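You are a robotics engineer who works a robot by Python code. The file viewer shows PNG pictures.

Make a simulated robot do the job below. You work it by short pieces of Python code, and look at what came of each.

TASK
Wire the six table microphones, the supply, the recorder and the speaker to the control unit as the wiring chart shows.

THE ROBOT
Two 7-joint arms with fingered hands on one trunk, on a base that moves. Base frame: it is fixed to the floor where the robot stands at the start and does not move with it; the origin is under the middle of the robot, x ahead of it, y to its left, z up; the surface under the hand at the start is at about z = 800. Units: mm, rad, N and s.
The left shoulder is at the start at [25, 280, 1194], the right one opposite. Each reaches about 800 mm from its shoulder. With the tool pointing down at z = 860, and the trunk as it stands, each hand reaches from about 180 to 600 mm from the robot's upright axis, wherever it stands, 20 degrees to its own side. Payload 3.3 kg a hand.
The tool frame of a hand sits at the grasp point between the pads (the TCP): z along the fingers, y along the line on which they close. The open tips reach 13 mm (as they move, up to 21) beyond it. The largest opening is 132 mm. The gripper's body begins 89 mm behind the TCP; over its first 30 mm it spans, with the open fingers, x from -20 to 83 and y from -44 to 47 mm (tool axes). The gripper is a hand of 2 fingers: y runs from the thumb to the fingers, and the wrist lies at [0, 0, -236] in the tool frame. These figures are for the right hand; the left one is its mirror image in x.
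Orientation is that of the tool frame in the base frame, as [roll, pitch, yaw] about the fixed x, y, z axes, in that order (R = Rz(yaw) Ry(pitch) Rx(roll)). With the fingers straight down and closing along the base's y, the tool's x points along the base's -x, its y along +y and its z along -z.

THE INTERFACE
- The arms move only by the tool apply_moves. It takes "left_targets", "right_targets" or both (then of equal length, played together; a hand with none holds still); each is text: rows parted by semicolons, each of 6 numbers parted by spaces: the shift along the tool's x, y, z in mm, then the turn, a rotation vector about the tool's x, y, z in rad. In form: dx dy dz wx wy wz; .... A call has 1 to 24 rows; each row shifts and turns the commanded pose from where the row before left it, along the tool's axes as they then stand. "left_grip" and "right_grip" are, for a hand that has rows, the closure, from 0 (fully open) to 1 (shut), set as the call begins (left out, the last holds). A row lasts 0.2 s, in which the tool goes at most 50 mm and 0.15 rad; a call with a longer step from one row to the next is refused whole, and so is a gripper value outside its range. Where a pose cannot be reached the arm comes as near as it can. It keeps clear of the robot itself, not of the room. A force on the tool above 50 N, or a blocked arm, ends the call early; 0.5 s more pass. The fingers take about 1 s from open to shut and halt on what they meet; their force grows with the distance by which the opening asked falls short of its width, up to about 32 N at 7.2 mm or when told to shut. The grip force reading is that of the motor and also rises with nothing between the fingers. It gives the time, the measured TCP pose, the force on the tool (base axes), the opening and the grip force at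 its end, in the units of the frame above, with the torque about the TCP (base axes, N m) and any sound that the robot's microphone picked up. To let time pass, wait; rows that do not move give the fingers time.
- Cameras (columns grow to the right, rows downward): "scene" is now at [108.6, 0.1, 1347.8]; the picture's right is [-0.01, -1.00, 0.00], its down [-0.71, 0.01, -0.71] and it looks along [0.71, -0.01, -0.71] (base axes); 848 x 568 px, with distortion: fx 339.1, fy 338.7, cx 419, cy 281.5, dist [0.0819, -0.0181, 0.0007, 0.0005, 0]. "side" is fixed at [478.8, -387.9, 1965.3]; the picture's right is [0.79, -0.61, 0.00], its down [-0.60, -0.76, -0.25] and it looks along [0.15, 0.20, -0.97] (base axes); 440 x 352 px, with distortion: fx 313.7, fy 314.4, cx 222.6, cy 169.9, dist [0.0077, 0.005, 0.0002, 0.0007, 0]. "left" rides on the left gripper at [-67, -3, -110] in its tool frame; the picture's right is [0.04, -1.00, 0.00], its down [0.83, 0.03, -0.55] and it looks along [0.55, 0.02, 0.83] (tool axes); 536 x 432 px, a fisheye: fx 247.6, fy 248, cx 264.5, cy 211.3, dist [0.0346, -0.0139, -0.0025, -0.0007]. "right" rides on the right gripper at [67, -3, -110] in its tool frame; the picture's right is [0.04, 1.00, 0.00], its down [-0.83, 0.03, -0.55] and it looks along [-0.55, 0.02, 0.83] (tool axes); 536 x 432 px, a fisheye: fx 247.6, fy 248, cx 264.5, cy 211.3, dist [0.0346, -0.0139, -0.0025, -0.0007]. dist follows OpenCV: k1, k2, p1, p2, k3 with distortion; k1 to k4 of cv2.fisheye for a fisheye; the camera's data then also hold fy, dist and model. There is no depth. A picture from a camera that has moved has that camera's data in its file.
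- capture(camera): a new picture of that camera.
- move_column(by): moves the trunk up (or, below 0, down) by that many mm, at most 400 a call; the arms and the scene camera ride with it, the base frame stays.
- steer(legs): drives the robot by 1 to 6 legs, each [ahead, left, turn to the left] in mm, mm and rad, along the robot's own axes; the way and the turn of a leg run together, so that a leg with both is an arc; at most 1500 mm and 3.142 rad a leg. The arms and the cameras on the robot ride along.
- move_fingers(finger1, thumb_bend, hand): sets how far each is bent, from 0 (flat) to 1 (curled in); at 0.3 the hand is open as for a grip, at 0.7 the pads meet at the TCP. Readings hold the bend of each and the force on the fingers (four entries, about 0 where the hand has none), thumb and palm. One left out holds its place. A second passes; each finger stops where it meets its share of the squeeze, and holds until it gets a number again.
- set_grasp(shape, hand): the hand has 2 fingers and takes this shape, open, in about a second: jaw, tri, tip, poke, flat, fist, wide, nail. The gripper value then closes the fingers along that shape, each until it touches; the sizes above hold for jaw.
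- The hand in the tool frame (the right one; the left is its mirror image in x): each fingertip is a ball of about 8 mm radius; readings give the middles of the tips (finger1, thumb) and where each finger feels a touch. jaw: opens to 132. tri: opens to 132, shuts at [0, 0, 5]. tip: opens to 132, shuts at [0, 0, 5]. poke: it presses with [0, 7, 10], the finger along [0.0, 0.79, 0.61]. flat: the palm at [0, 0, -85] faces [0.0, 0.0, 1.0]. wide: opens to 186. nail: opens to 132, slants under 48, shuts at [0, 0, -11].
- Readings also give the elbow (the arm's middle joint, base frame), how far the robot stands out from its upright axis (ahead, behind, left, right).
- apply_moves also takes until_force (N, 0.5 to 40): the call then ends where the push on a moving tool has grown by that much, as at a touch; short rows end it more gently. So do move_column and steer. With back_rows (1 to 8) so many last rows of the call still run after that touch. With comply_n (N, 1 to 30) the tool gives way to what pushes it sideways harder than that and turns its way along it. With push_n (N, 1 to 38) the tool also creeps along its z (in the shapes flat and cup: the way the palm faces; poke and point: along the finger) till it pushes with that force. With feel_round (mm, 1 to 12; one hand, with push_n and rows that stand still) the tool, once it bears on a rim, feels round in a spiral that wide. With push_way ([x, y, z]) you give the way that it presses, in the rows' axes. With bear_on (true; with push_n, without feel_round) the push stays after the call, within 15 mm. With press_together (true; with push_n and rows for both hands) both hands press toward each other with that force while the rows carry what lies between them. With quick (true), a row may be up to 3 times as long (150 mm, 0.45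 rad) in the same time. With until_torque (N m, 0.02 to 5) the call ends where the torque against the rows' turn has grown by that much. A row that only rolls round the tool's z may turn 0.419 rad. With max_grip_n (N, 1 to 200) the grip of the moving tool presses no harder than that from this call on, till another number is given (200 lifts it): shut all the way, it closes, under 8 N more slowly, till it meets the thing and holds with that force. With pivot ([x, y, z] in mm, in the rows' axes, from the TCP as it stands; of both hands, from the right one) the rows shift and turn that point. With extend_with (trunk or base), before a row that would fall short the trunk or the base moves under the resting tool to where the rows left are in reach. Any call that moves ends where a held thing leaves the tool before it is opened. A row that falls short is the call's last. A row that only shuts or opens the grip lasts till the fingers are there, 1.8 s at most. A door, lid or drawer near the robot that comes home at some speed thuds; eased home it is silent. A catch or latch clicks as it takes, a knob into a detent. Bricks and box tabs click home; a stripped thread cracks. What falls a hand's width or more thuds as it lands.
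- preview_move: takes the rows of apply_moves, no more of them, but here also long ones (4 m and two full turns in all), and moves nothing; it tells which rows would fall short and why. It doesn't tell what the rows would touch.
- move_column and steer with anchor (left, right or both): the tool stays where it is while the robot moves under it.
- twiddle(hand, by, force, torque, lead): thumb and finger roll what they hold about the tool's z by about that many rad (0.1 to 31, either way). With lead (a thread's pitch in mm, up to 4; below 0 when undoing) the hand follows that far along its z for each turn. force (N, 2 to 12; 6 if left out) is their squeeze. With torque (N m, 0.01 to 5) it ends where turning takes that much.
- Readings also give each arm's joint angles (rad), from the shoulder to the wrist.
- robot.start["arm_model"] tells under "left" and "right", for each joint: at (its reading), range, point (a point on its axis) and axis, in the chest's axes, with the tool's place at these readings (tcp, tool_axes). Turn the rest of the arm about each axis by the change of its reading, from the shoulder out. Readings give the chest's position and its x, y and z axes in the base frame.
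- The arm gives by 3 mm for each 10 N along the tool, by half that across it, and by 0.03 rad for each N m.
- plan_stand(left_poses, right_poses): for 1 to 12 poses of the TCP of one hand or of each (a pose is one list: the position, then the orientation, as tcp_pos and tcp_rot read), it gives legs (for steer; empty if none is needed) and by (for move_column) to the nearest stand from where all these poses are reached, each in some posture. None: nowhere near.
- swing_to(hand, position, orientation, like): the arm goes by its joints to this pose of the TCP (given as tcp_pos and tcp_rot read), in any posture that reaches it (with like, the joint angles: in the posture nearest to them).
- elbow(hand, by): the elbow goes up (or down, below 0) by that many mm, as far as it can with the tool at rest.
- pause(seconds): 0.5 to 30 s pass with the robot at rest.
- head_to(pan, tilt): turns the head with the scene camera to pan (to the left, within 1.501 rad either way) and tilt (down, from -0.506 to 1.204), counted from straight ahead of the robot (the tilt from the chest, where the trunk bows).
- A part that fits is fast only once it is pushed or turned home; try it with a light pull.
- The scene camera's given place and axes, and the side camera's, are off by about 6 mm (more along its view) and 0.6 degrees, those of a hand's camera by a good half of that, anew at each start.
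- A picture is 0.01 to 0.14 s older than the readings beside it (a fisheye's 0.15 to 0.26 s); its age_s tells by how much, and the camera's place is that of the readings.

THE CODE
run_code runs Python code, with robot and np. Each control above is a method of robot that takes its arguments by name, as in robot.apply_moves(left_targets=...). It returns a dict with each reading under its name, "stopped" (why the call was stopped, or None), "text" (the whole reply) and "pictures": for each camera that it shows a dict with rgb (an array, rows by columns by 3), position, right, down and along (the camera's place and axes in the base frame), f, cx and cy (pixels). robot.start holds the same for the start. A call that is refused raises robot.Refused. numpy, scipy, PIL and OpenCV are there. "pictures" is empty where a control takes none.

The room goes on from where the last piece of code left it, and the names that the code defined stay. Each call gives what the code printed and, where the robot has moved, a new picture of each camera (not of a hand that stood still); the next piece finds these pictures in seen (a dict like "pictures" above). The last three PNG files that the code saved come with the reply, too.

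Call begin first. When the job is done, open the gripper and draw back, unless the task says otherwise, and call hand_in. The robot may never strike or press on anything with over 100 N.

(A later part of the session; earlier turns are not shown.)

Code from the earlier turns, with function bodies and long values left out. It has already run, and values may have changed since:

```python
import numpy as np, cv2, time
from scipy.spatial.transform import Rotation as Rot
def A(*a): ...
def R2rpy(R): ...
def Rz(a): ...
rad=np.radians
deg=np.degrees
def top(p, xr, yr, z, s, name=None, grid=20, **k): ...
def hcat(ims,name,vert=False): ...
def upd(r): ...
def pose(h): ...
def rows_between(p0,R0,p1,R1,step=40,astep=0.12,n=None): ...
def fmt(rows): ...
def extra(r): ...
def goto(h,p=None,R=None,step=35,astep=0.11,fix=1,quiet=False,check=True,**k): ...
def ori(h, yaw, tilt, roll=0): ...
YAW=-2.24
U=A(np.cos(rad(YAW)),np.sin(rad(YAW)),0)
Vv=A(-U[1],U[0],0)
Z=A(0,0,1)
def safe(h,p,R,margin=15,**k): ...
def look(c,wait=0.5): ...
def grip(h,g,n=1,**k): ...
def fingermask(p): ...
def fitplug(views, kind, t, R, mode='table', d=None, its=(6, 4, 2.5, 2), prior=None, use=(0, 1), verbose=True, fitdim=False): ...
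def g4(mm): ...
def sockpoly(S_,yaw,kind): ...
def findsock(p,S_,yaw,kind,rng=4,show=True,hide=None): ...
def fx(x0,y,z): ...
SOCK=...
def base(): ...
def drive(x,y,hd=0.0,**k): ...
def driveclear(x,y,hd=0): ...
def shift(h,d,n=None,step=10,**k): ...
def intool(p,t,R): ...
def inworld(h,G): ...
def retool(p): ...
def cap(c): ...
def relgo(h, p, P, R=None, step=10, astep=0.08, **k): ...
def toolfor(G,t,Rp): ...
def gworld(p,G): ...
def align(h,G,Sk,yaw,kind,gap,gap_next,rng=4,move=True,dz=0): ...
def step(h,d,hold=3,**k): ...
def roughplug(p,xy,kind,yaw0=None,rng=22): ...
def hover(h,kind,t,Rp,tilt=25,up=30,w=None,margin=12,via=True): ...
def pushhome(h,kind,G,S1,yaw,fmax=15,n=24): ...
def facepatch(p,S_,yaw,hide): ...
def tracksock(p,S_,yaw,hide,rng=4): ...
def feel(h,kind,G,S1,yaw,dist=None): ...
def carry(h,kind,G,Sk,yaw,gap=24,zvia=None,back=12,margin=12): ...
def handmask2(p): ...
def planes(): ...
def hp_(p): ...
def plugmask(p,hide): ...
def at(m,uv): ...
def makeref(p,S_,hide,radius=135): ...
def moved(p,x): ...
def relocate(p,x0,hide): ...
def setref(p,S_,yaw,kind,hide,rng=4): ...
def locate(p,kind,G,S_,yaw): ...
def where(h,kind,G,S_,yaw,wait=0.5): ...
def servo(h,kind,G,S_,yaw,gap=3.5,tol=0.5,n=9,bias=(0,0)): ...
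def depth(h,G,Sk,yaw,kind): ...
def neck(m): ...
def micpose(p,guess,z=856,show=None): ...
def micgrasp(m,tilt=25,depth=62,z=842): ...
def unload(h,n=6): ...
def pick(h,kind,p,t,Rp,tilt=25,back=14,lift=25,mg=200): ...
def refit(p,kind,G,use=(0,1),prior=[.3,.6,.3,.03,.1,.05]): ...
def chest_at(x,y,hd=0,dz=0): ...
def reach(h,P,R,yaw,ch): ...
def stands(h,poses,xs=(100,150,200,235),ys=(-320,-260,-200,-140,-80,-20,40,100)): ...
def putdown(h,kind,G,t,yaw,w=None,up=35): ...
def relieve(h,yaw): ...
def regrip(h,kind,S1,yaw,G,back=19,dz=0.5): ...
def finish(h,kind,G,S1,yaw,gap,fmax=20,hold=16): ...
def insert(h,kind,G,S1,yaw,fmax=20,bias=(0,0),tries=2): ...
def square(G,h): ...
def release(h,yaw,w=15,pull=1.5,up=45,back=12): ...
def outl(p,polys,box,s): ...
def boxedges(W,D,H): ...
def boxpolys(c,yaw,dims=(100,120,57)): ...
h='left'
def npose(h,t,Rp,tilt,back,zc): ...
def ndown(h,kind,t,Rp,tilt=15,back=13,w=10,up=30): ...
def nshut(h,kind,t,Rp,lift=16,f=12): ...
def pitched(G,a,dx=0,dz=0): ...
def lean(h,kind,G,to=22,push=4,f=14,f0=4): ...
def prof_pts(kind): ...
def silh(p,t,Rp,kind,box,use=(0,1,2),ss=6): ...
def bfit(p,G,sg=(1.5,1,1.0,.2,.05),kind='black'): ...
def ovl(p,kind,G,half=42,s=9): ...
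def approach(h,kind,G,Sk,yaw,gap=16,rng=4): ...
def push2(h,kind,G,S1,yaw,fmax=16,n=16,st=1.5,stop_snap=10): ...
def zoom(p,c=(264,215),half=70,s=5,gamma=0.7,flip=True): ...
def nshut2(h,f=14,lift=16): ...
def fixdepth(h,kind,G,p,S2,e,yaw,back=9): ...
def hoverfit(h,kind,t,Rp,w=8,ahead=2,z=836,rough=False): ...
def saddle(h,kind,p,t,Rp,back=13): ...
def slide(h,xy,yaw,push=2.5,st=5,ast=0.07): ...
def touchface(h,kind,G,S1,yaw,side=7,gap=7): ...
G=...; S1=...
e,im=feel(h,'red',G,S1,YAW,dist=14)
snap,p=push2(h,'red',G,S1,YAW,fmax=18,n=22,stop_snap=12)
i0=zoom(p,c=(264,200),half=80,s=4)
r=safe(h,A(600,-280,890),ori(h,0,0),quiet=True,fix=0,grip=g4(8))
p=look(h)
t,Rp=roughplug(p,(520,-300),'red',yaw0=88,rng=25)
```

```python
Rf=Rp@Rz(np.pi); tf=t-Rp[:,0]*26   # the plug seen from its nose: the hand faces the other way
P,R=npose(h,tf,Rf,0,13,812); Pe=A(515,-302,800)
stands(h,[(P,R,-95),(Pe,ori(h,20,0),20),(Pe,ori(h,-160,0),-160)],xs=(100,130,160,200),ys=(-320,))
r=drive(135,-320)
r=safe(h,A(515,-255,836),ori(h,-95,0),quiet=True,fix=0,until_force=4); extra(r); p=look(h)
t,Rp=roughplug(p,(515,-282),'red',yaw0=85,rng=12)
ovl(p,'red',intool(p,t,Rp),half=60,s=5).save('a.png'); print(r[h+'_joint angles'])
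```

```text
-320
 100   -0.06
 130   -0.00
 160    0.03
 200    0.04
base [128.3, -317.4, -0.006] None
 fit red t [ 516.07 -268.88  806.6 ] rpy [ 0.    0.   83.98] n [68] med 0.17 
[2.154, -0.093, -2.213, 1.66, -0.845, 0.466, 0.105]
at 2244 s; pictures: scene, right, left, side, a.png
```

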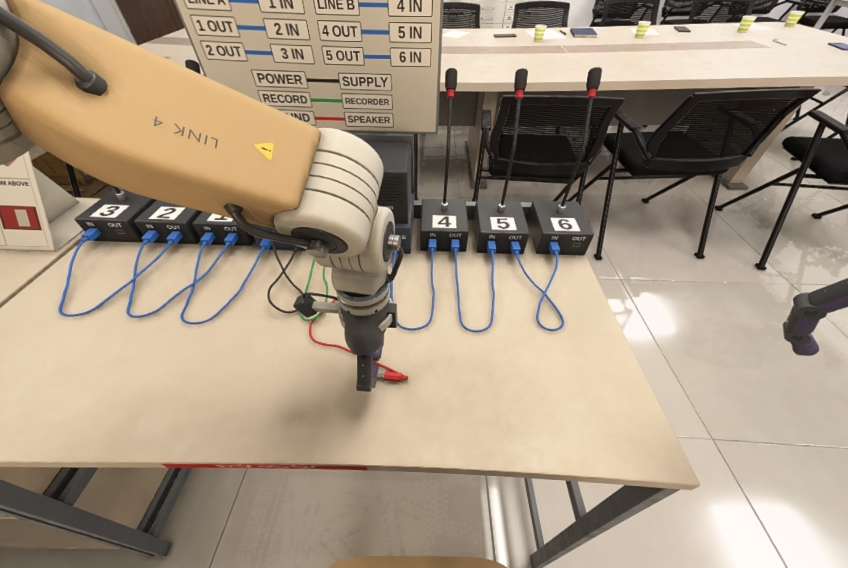

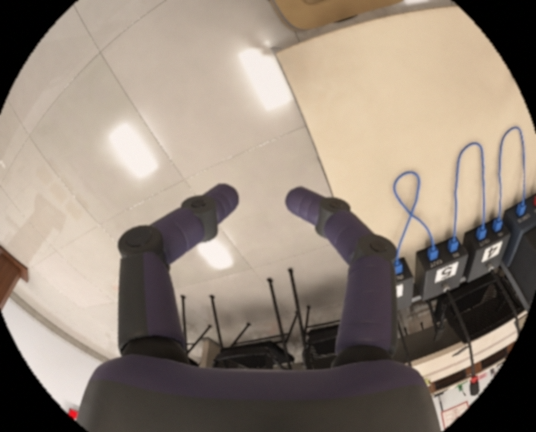

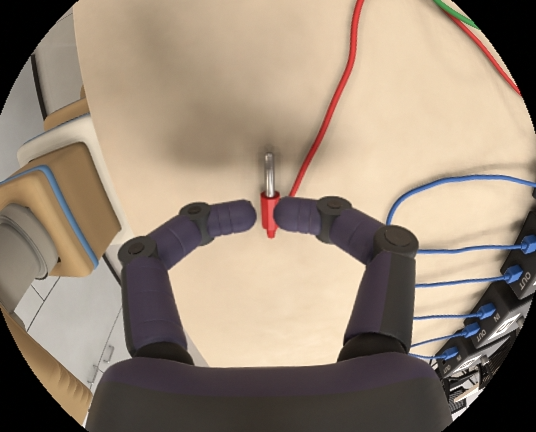

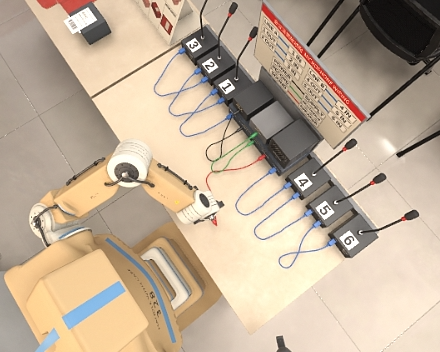

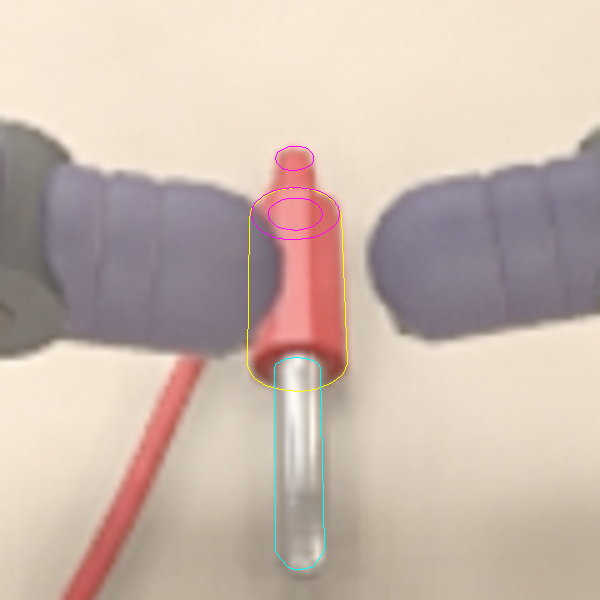

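```python
Rf=Rp@Rz(np.pi); tf=t-Rp[:,0]*26
r=grip(h,g4(5),n=2); p=look(h)
p=saddle(h,'red',p,tf,Rf,back=13)
r=slide(h,(505,-295),-20,push=2.0,st=3,ast=0.08)
p=look(h); i0=zoom(p,half=100,s=2)
r=slide(h,(520,-312),55,push=2.0,st=3,ast=0.08)
p=look(h); i1=zoom(p,half=100,s=2)
r=grip(h,g4(25),n=3); r=shift(h,Z*35,step=8); p=look(h)
hcat([i0,i1,zoom(p,c=(264,200),half=100,s=2)],None).save('a.png')
```

```text
saddle [-13.39   1.59  13.38] True [-0.3, 1.2, -0.1] None 5.3
 slid [506.3, -293.6, 810.9] [-0.6, 0.0, 3.4] [[5.3, 4.8, -4.0], [-5.0, -4.9, -4.6]] [1.861, -0.127, -1.927, 1.463, -1.208, 0.272, 1.258]
 slid [519.0, -312.8, 810.1] [0.4, -0.1, 1.9] [None, [0.2, -12.5, -2.9]] [1.721, -0.187, -1.731, 1.218, -1.431, 0.15, 2.374]
at 2262 s; pictures: scene, left, side, a.png
```

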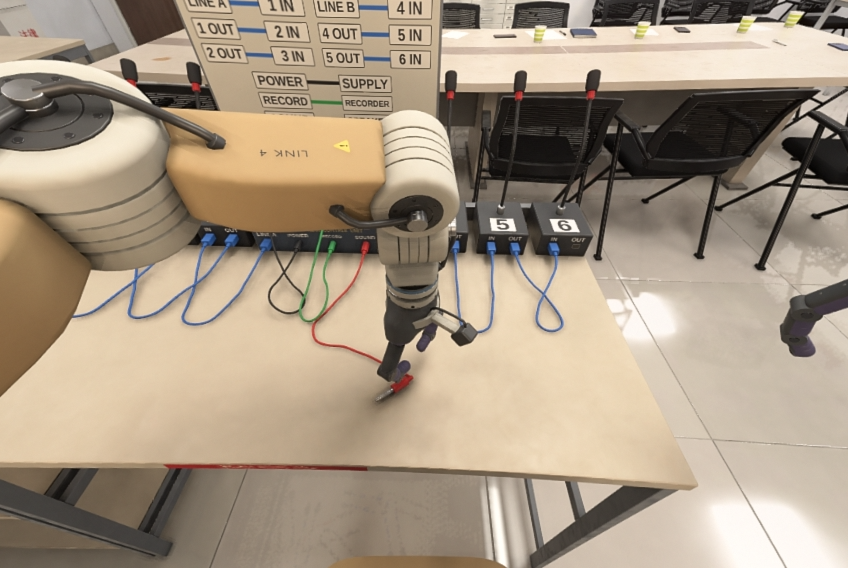

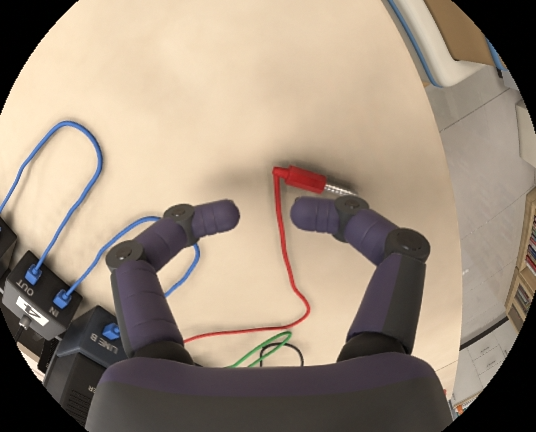

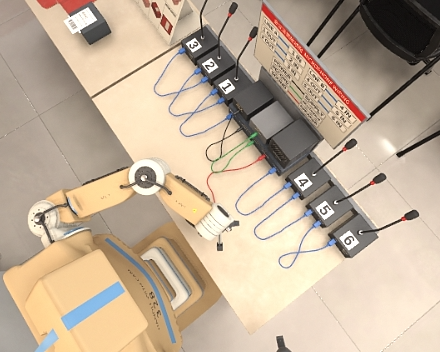

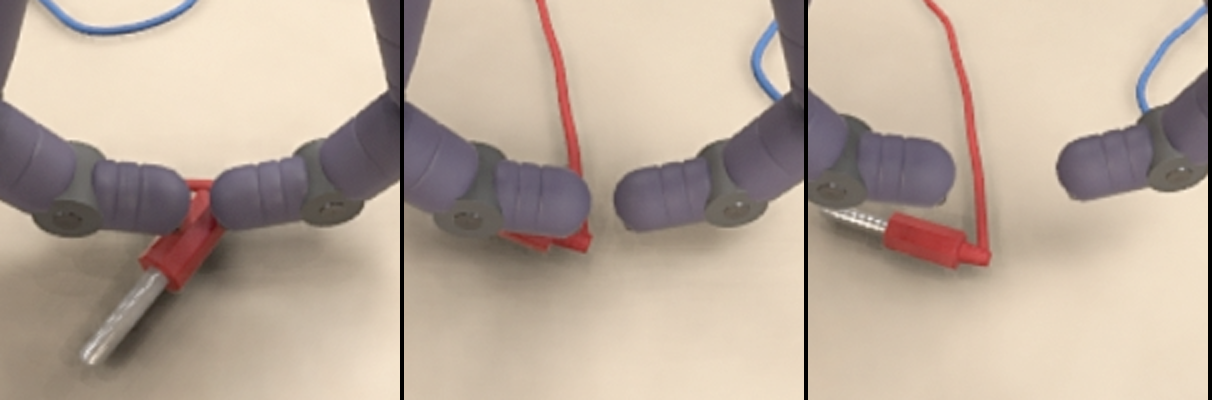

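```python
t,Rp=roughplug(p,(505,-292),'red',yaw0=130,rng=22)
Rf=Rp@Rz(np.pi); tf=t-Rp[:,0]*26; yf=deg(np.arctan2(Rf[1,0],Rf[0,0]))
P,R=npose(h,tf,Rf,0,30,836); r=safe(h,P,R,quiet=True,fix=0,grip=g4(9),until_force=4); p=look(h)
t,Rp=fitplug([p],'red',t,Rp); i0=ovl(p,'red',intool(p,t,Rp),half=55,s=4)
Rf=Rp@Rz(np.pi); tf=t-Rp[:,0]*26
p=saddle(h,'red',p,tf,Rf,back=13)
hcat([i0,zoom(p,half=70,s=3)],None).save('a.png')
```

```text
fit red t [ 493.51 -282.86  806.6 ] rpy [  0.     0.   123.61] n [88] med 0.31 
 fit red t [ 493.56 -281.63  806.6 ] rpy [  0.     0.   125.78] n [49] med 0.41 
 saddle [-11.51  -1.03   4.84] True [0.2, -0.5, 0.2] [[0.5, 6.7, -8.1], [-0.5, -6.0, -9.2]] 9.7
at 2272 s; pictures: scene, left, side, a.png
```

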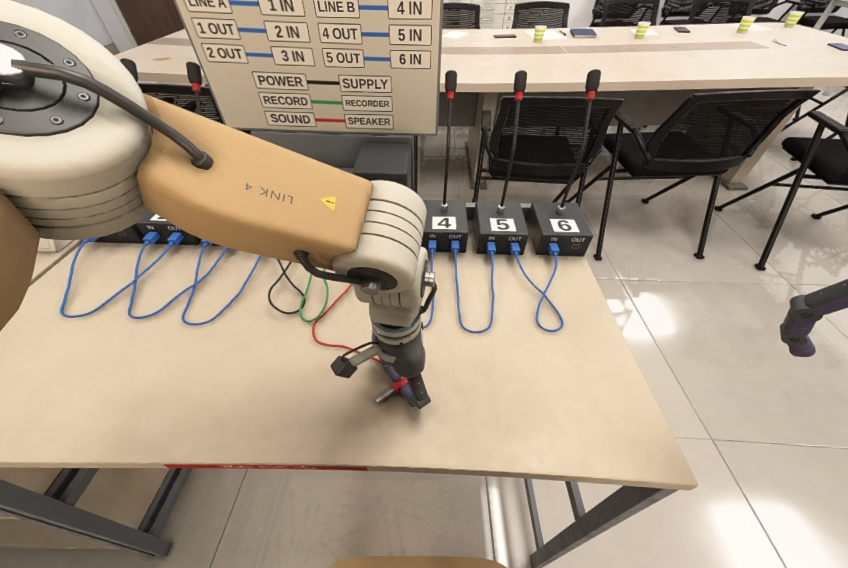

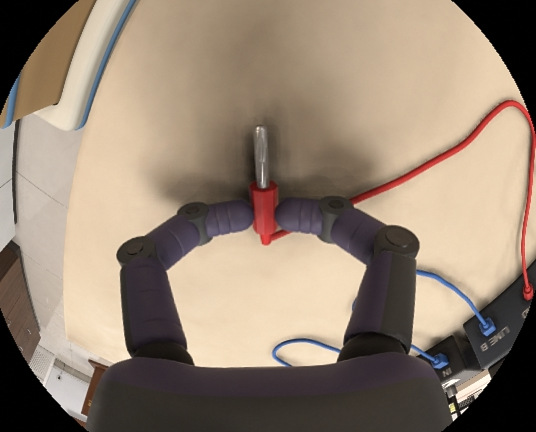

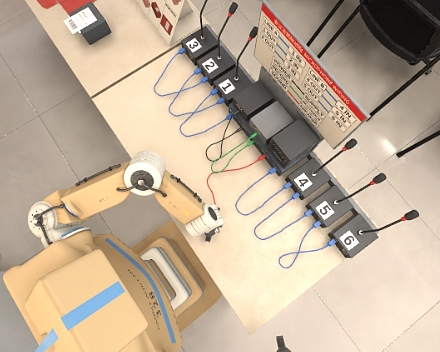

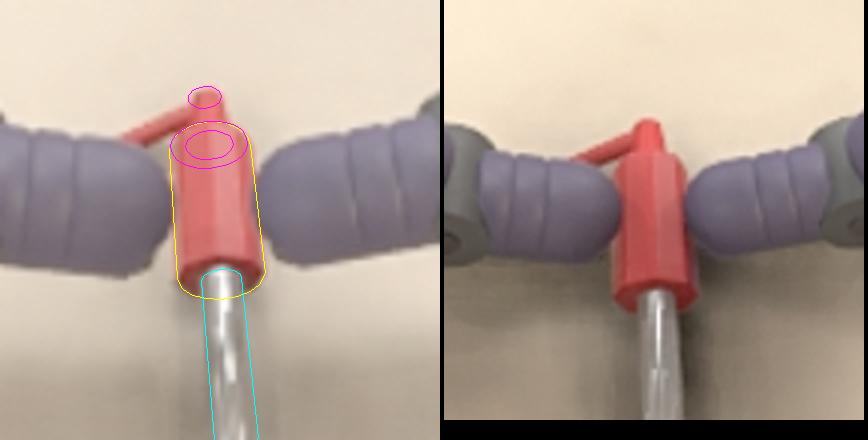

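```python
r=slide(h,(510,-302),0,push=1.2,st=3,ast=0.08)
p=look(h); i0=zoom(p,half=100,s=2)
r=slide(h,(528,-312),55,push=1.2,st=3,ast=0.08)
p=look(h); i1=zoom(p,half=100,s=2)
r=grip(h,g4(25),n=3); r=shift(h,Z*35,step=8); p=look(h)
hcat([i0,i1,zoom(p,c=(264,180),half=100,s=2)],None).save('a.png')
```

```text
slid [510.8, -304.2, 798.4] [-1.0, 0.8, 2.3] [[0.5, 6.8, -9.7], [1.0, -6.6, -8.8]] [1.852, -0.176, -1.972, 1.401, -1.168, 0.291, 1.604]
 slid [527.2, -310.4, 800.6] [-0.6, 1.3, 1.4] [[-0.2, 6.6, -8.8], [0.1, -5.5, -8.6]] [1.74, -0.204, -1.826, 1.185, -1.353, 0.213, 2.365]
at 2283 s; pictures: scene, left, side, a.png
```

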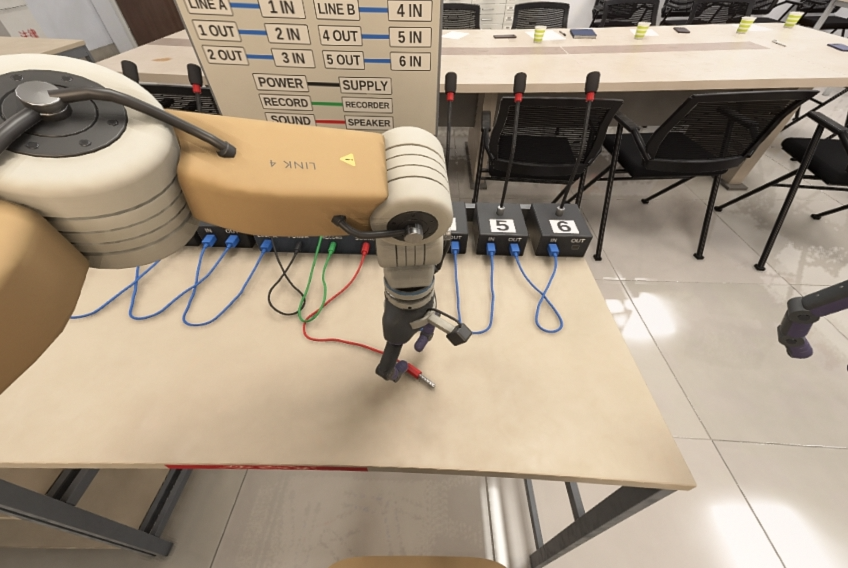

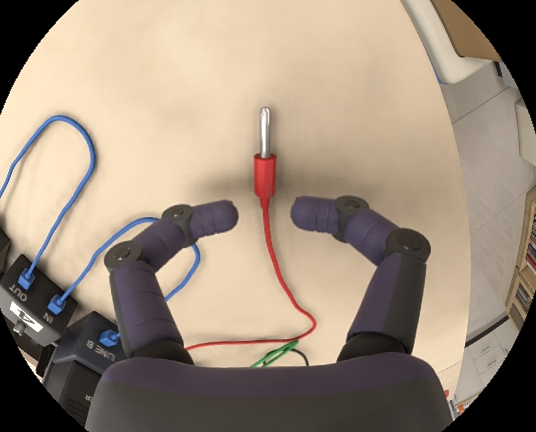

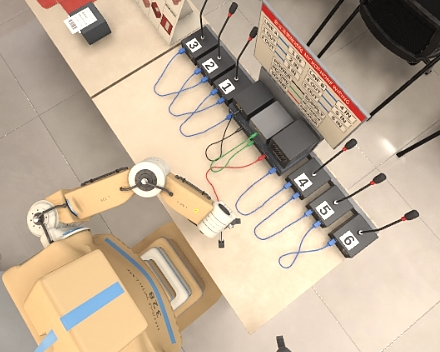

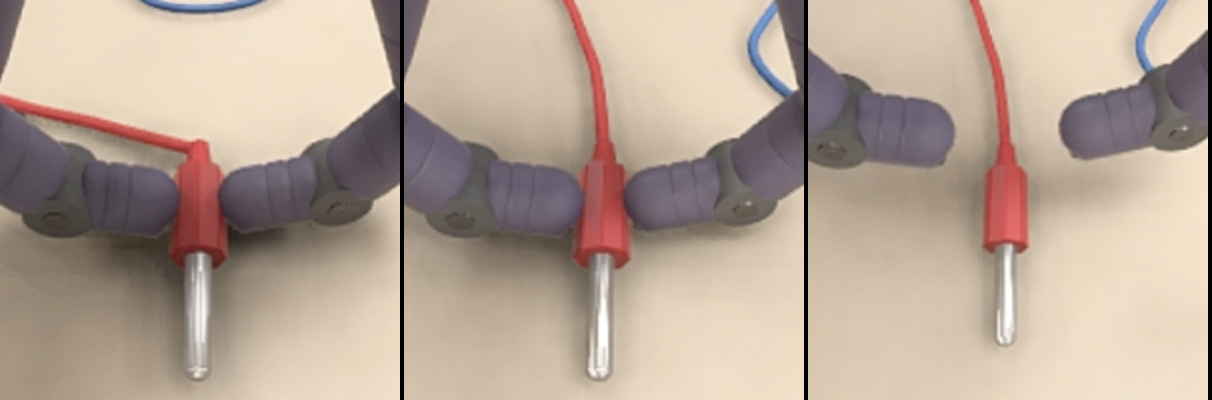

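```python
t,Rp=roughplug(p,(526,-313),'red',yaw0=-125,rng=15)
r=safe(h,A(525,-305,860),ori(h,-35,0),quiet=True,fix=0); extra(r)
p,t,Rp=hoverfit(h,'red',t,Rp,w=24,ahead=0)
p,t,Rp,e=ndown(h,'red',t,Rp,tilt=0,back=15,up=20)
ovl(p,'red',intool(p,t,Rp),half=60,s=5).save('a.png')
```

```text
fit red t [ 516.99 -323.47  806.6 ] rpy [   0.      0.   -129.08] n [100] med 0.30 
 fit red t [ 517.78 -323.46  806.6 ] rpy [  -0.     -0.   -127.91] n [106] med 0.26 
 fit red t [ 518.09 -322.7   806.6 ] rpy [  -0.     -0.   -127.95] n [98] med 0.32 
 tips in plug [-16.62   0.45   1.54] True [1.0, 0.0, 0.0, 0.1, 0.3, 0.0] [[0.3, 17.1, -3.5], None] [1.929, -0.258, -2.157, 1.319, -0.983, 0.438, -0.604]
at 2296 s; pictures: scene, left, side, a.png
```

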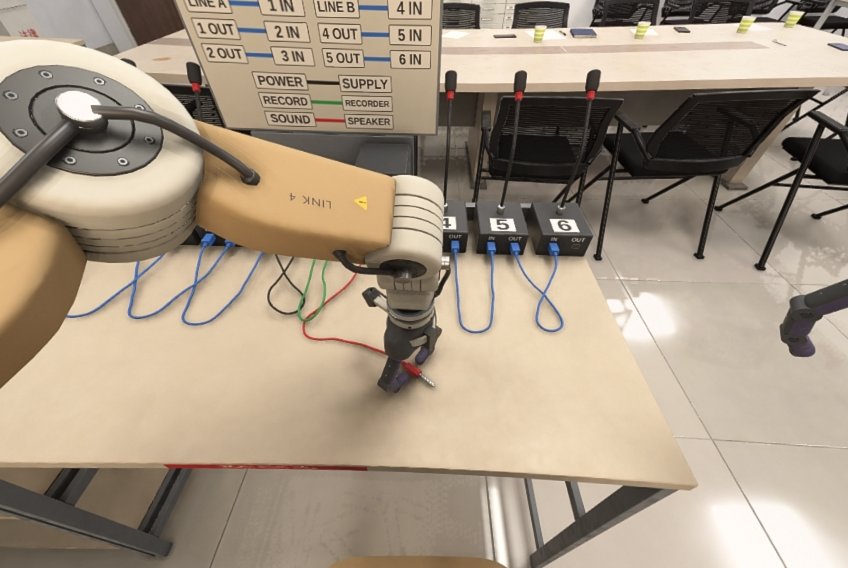

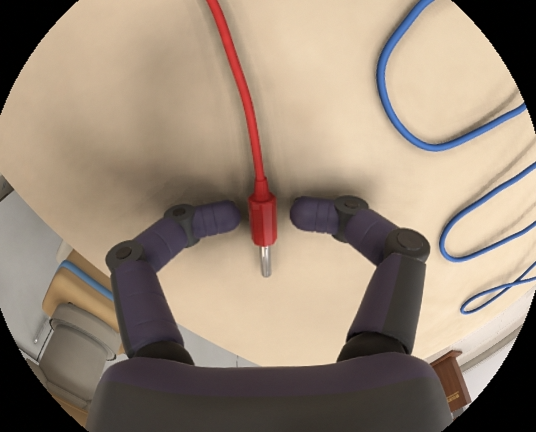

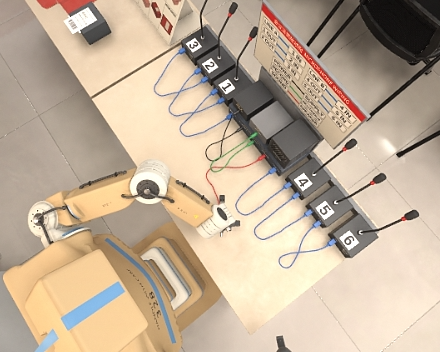

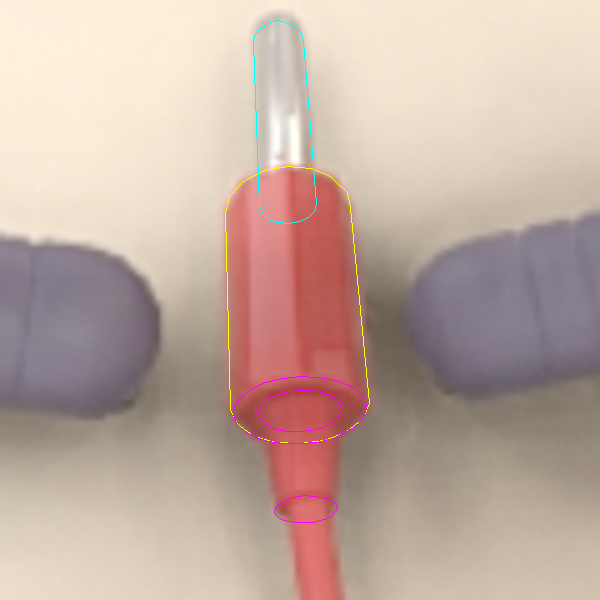

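```python
r=shift(h,Rp@A(1.2,0,0),step=2)
G,im=nshut(h,'red',t,Rp,f=15); im.save('a.png')
for a in (15,19,23,27):
    P,R=toolfor(pitched(G,a),SOCK['SPEAKER']+A(0,0,3),Rz(rad(YAW))); print(a); stands(h,[(P,R,YAW)],xs=(234,),ys=(-326,-300))
P,R=toolfor(pitched(G,19),SOCK['SOUND'],Rz(rad(YAW))); stands(h,[(P,R,YAW)],xs=(232,),ys=(-310,))
```

```text
shut 11.3 4.6 [[0.6, 11.5, -12.2], [-0.1, -14.4, -11.9]] [[0.8, 7.5, -10.2], [-0.6, -9.9, -8.5]]
 fit red t [ 518.19 -323.69  807.03] rpy [  -0.     -0.   -133.54] n [39] med 0.42 
 G [ 14.68   0.68 -10.47] [179.95   0.16   5.39] -> [ 14.63   1.24 -10.28] [179.88  -0.95   6.23] 9.1 15.0 [[0.4, 6.0, -11.2], [0.5, -7.7, -10.5]]
15
        -326   -300
 234   -0.06  -0.16
19
        -326   -300
 234    0.02  -0.09
23
        -326   -300
 234    0.08  -0.02
27
        -326   -300
 234    0.13   0.04
        -310
 232    0.12
at 2301 s; pictures: scene, left, side, a.png
```

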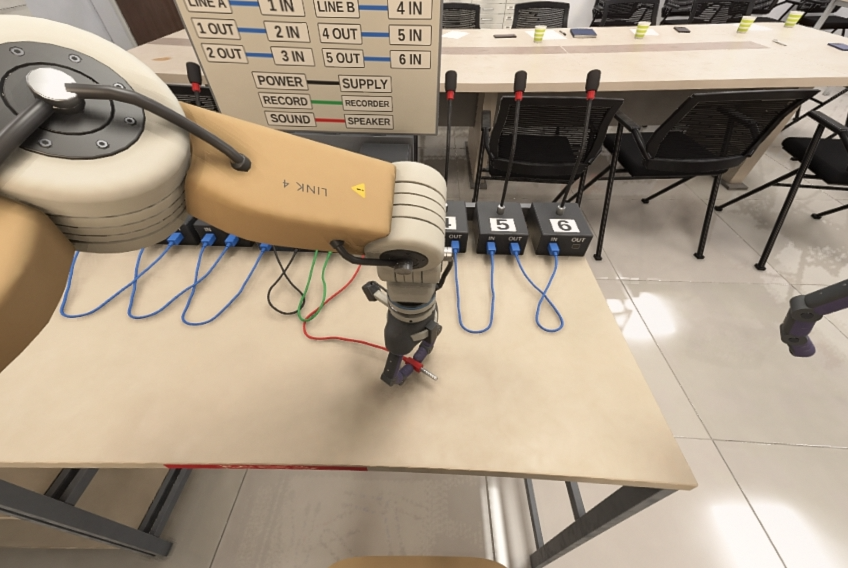

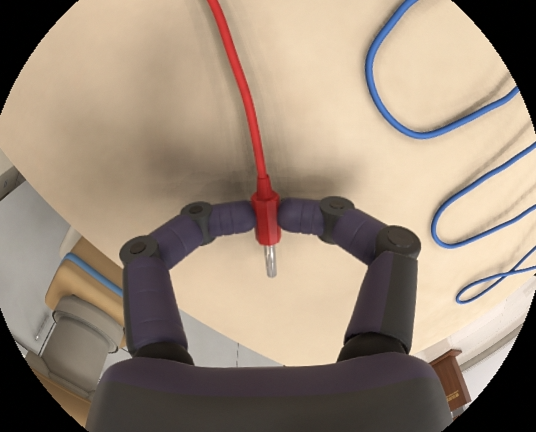

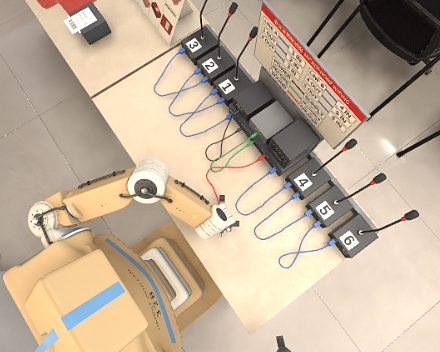

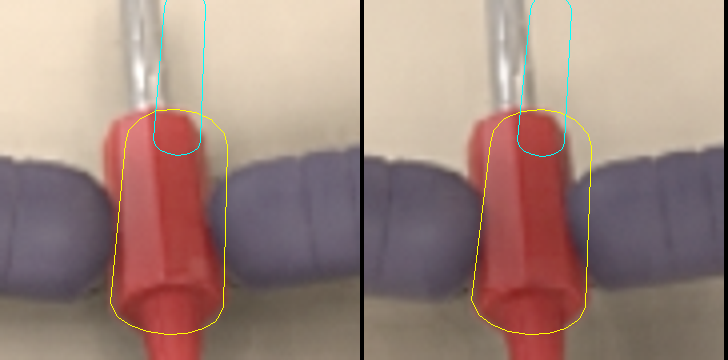

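```python
P,R=pose(h); r=goto(h,A(535,-315,P[2]),ori(h,-80,0),step=10,quiet=True,fix=0); extra(r)
p=look(h); G0=(A(14.6,-2.2,-10.4),Rot.from_euler('xyz',[np.pi,0,rad(-3)]).as_matrix()); G=refit(p,'red',G0); print(G[0],deg(R2rpy(G[1]))); i0=ovl(p,'red',G,half=55,s=5)
P,R=pose(h); print(robot.preview_move(left_targets=fmt(rows_between(P,R,P-Z*20,ori(h,-80,33),35,.11)))['text'][:200])
i0.save('a.png')
```

```text
[ 14.8   -1.9  -10.61] [179.68   0.21  -1.89]
every row is in reach
left fingertips at the last pose, as now bent (base frame): [[524.0, -311.0, 801.0], [549.0, -306.0, 801.0]]
at 2303 s; pictures: scene, left, side, a.png
```

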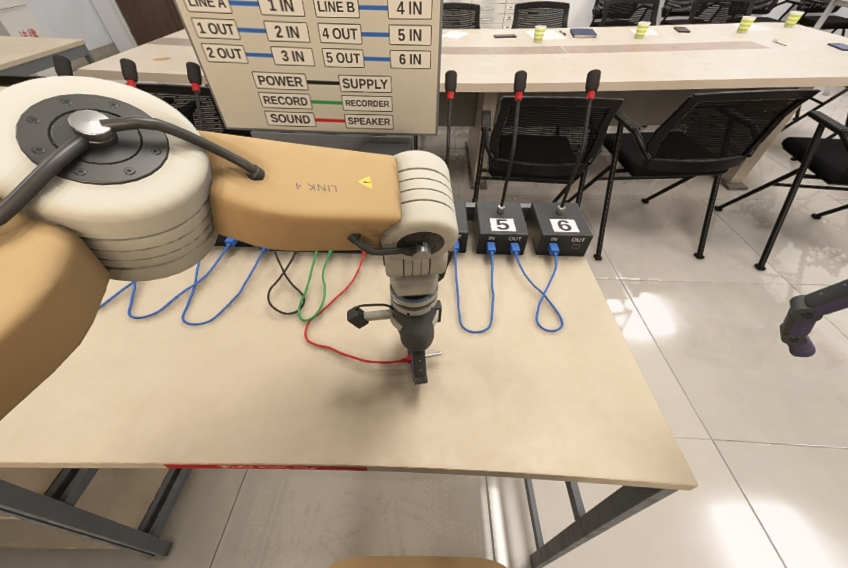

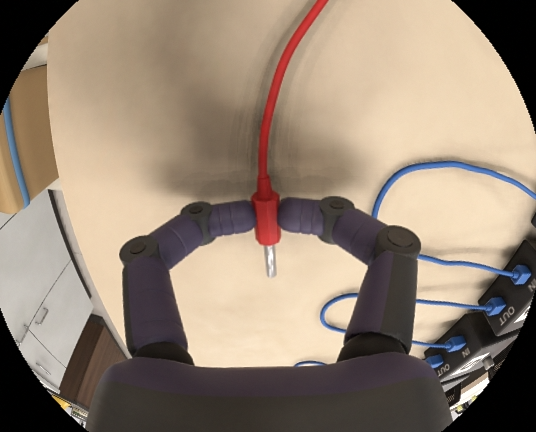

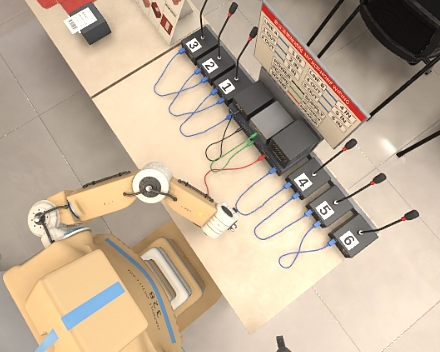

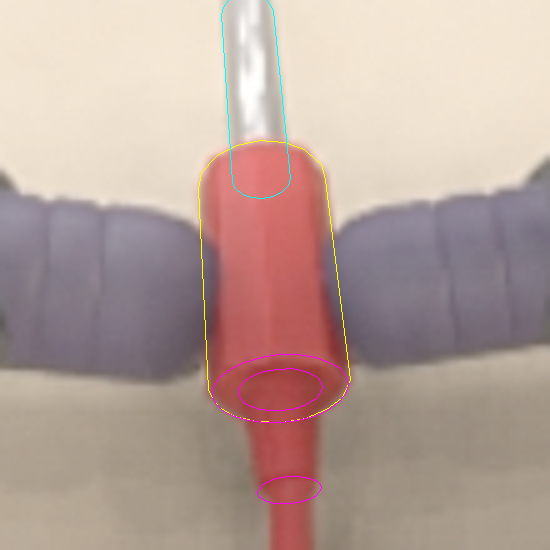

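```python
p=lean(h,'red',G,to=31)
G=refit(p,'red',pitched(G,24,dz=-0.5)); G=refit(p,'red',G); print(G[0],deg(R2rpy(G[1])))
ovl(p,'red',G,half=55,s=6).save('a.png')
```

```text
touch [536.8, -314.9, 796.5] True
 light 9.7 4.0 [[-0.5, 7.1, -9.1], [0.3, -8.4, -10.1]]
 leaned [-0.5, 0.8, 5.6] 10.2 4.3 [[-1.8, 9.5, -9.2], [-0.6, -7.9, -11.3]] [[-0.2, 12.7, -10.2], [-0.4, -13.4, -11.4]]
 firm 9.5 14.4 [[-1.6, 7.4, -11.1], [-0.1, -7.2, -11.6]] [[-0.1, 11.0, -11.4], [0.2, -13.0, -11.4]]
 up 8.7 13.9 [[-0.6, 5.7, -11.5], [-0.4, -7.4, -12.1]] [[0.5, 11.0, -10.9], [0.2, -13.0, -11.4]]
[14.38 -1.49 -5.42] [179.29 -19.58  -1.  ]
at 2313 s; pictures: scene, left, side, a.png
```

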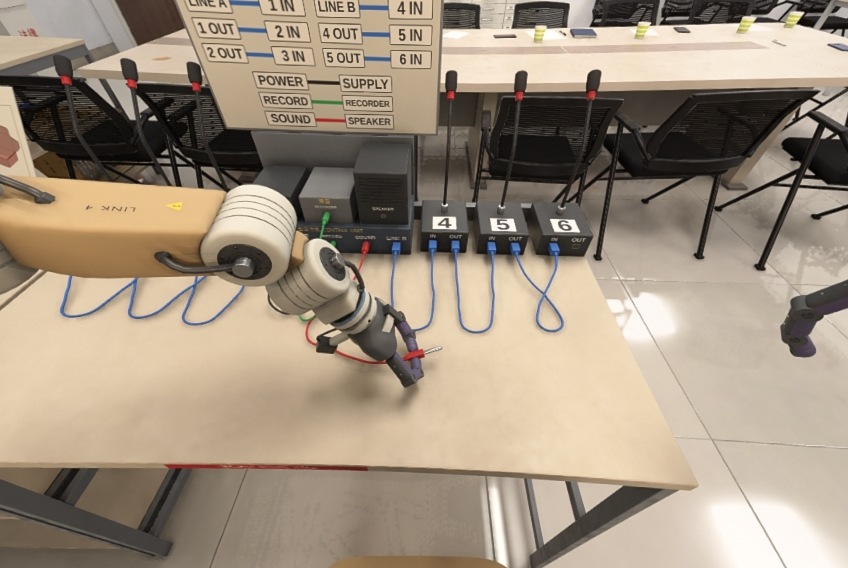

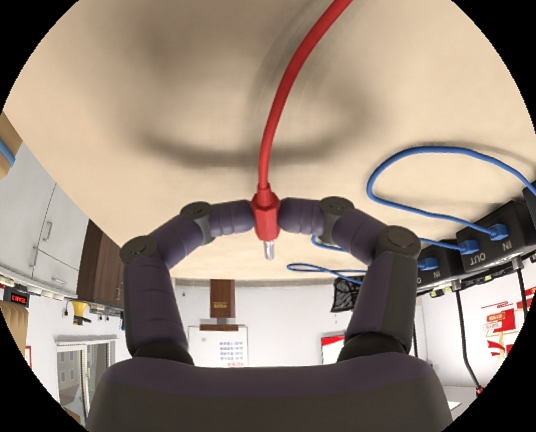

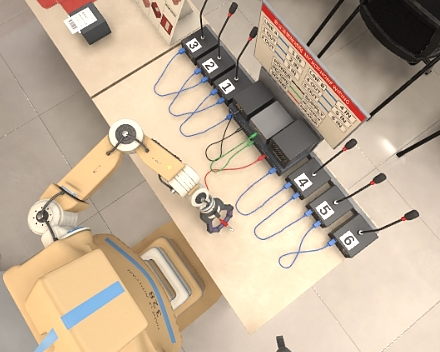

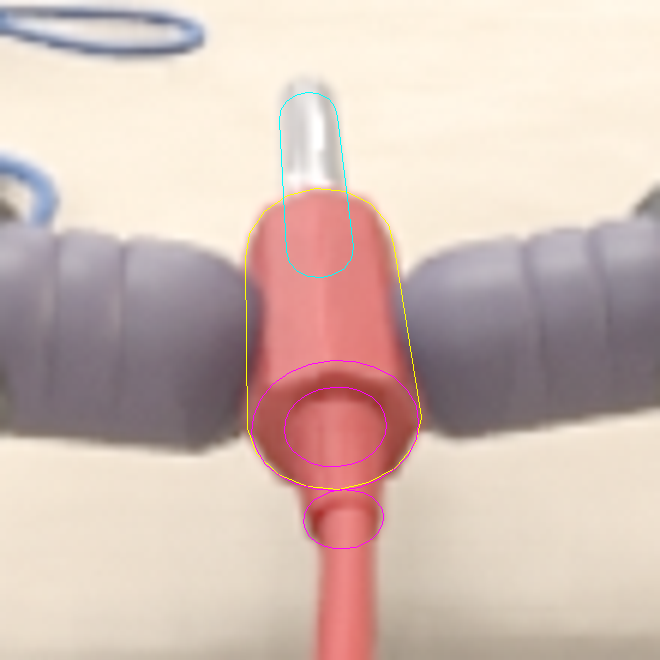

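```python
Gx=pitched(G,-2.5)
P,R=toolfor(Gx,SOCK['SPEAKER']+A(3,0,3),Rz(rad(YAW)))
for hd in (0,-0.08,-0.15):
    for dz in (-40,0,40,80,120):
        m,q=reach(h,P,R,YAW,chest_at(234,-324,hd,dz)); print(hd,dz,'%.2f'%m,q)
Pq,Rq=toolfor(pitched(G,-1),SOCK['SOUND'],Rz(rad(YAW))); print('sound',reach(h,Pq,Rq,YAW,chest_at(232,-310.6,-0.01)))
print(robot.plan_stand(left_poses=[list(P)+list(R2rpy(R))]))
```

```text
0 -40 -0.09 [ 2.07 -0.29 -2.51  0.8  -0.84  0.74  1.26]
0 0 -0.08 [ 1.99 -0.28 -2.47  0.8  -0.85  0.64  1.24]
0 40 -0.08 [ 1.89 -0.28 -2.47  0.78 -0.83  0.56  1.24]
0 80 -0.09 [ 1.79 -0.29 -2.51  0.74 -0.79  0.52  1.25]
0 120 -0.12 [ 1.68 -0.32 -2.57  0.63 -0.74  0.51  1.25]
-0.08 -40 0.08 [ 2.09 -0.12 -2.32  0.96 -1.01  0.55  1.2 ]
-0.08 0 0.10 [ 2.   -0.1  -2.3   0.98 -0.99  0.45  1.2 ]
-0.08 40 0.10 [ 1.91 -0.1  -2.3   0.97 -0.96  0.37  1.21]
-0.08 80 0.09 [ 1.82 -0.11 -2.32  0.93 -0.91  0.32  1.21]
-0.08 120 0.07 [ 1.72 -0.13 -2.36  0.86 -0.86  0.29  1.21]
-0.15 -40 0.23 [ 2.1   0.03 -2.23  1.11 -1.09  0.43  1.21]
-0.15 0 0.24 [ 2.02  0.04 -2.22  1.14 -1.05  0.33  1.24]
-0.15 40 0.24 [ 1.93  0.04 -2.23  1.13 -1.    0.26  1.25]
-0.15 80 0.23 [ 1.84  0.03 -2.25  1.1  -0.95  0.21  1.25]
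-0.15 120 0.21 [ 1.75  0.01 -2.28  1.04 -0.9   0.17  1.24]
sound (np.float64(0.10307557797957721), array([ 1.86, -0.1 , -2.28,  1.01, -0.92,  0.28,  1.18]))
{'stopped': None, 'text': 'legs: [[75.0, -75.0, 0.0], [0.0, 0.0, -0.262]]\nby: 0.0', 'legs': [[75.0, -75.0, 0.0], [0.0, 0.0, -0.262]], 'by': 0.0, 'pictures': {}}
at 2313 s; pictures: scene, side
```

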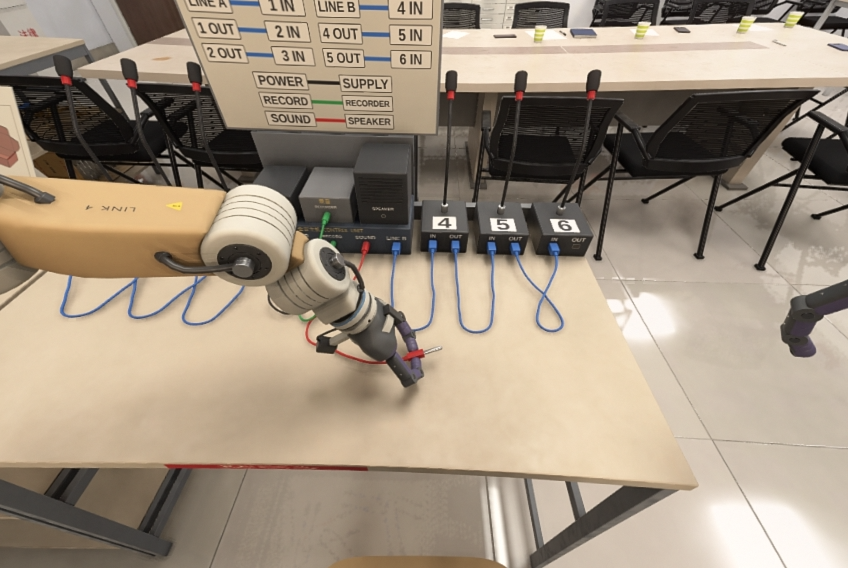

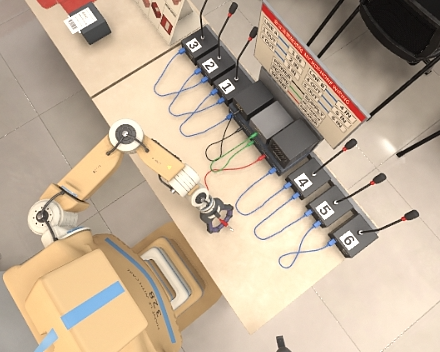

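```python
r=shift(h,Z*50,step=12)
robot.head_to(pan=-0.35,tilt=1.2); pa=cap('scene')
hcat([top(pa,(0,800),(-850,150),0,0.8,None,100),top(pa,(0,800),(-850,150),250,0.8,None,100)],None).save('a.png')
```

```text
(x, y, hd=0.0, **k)
at 2316 s; pictures: scene, left, side, a.png
```

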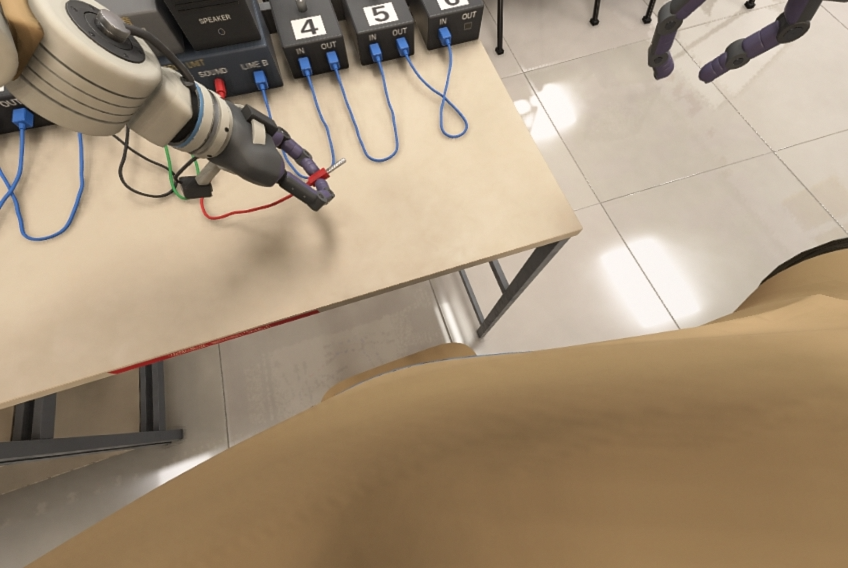

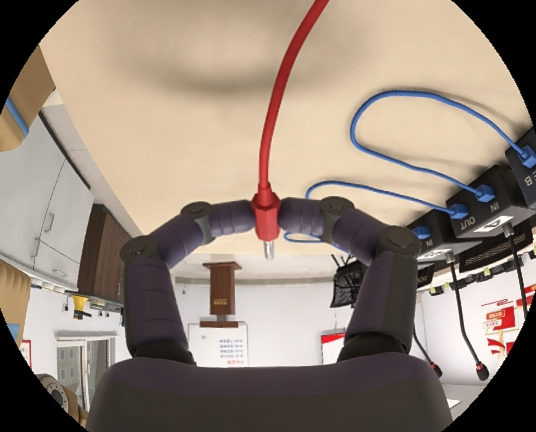

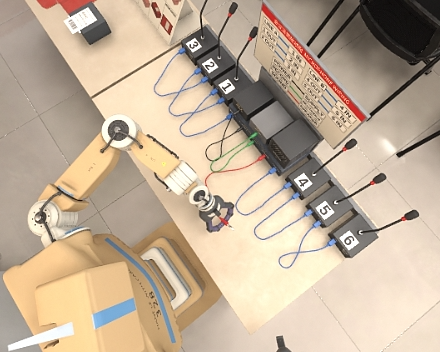

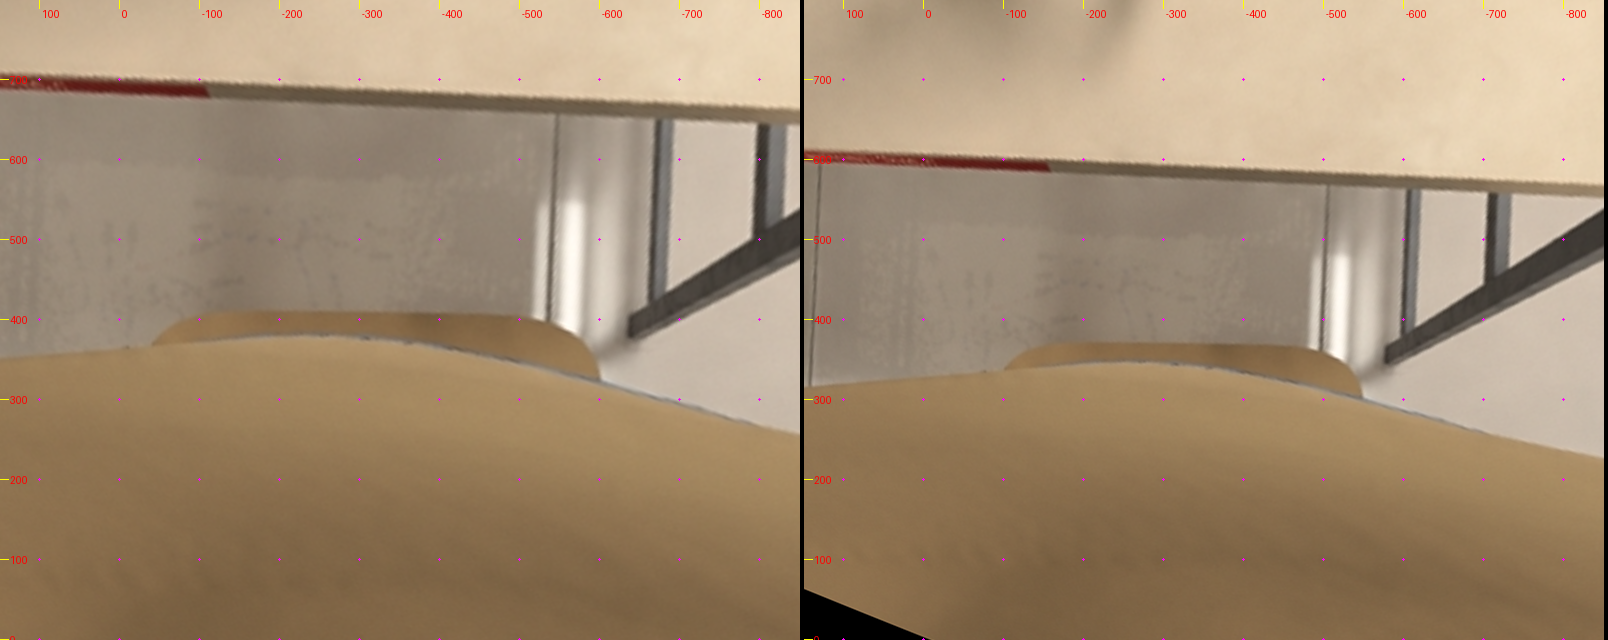

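```python
upd(robot.head_to(pan=0.05,tilt=0.782))
r=safe(h,A(550,-290,905),ori(h,-30,20),quiet=True,fix=0,step=12,until_force=3); extra(r)
r=drive(200,-318,-0.105)
r=drive(229,-318,base()[2])
P,R=toolfor(G,A(745,-250,900),Rz(rad(YAW)))
r=safe(h,P,R,quiet=True,fix=0,step=12,until_force=3); extra(r); print(r[h+'_tcp_pos'],r[h+'_joint angles'],r[h+'_opening'])
p=look(h); G=refit(p,'red',G); G=refit(p,'red',G); print(G[0],deg(R2rpy(G[1])))
ovl(p,'red',G,half=60,s=5).save('a.png')
```

```text
base [198.1, -319.4, -0.109] None
base [231.2, -321.5, -0.106] None
[736.2, -250.8, 889.6] [2.033, 0.119, -1.967, 1.545, -1.211, 0.077, 1.466] 8.2
[14.3  -1.63 -6.49] [178.92 -15.26  -0.71]
at 2329 s; pictures: scene, right, left, side, a.png
```

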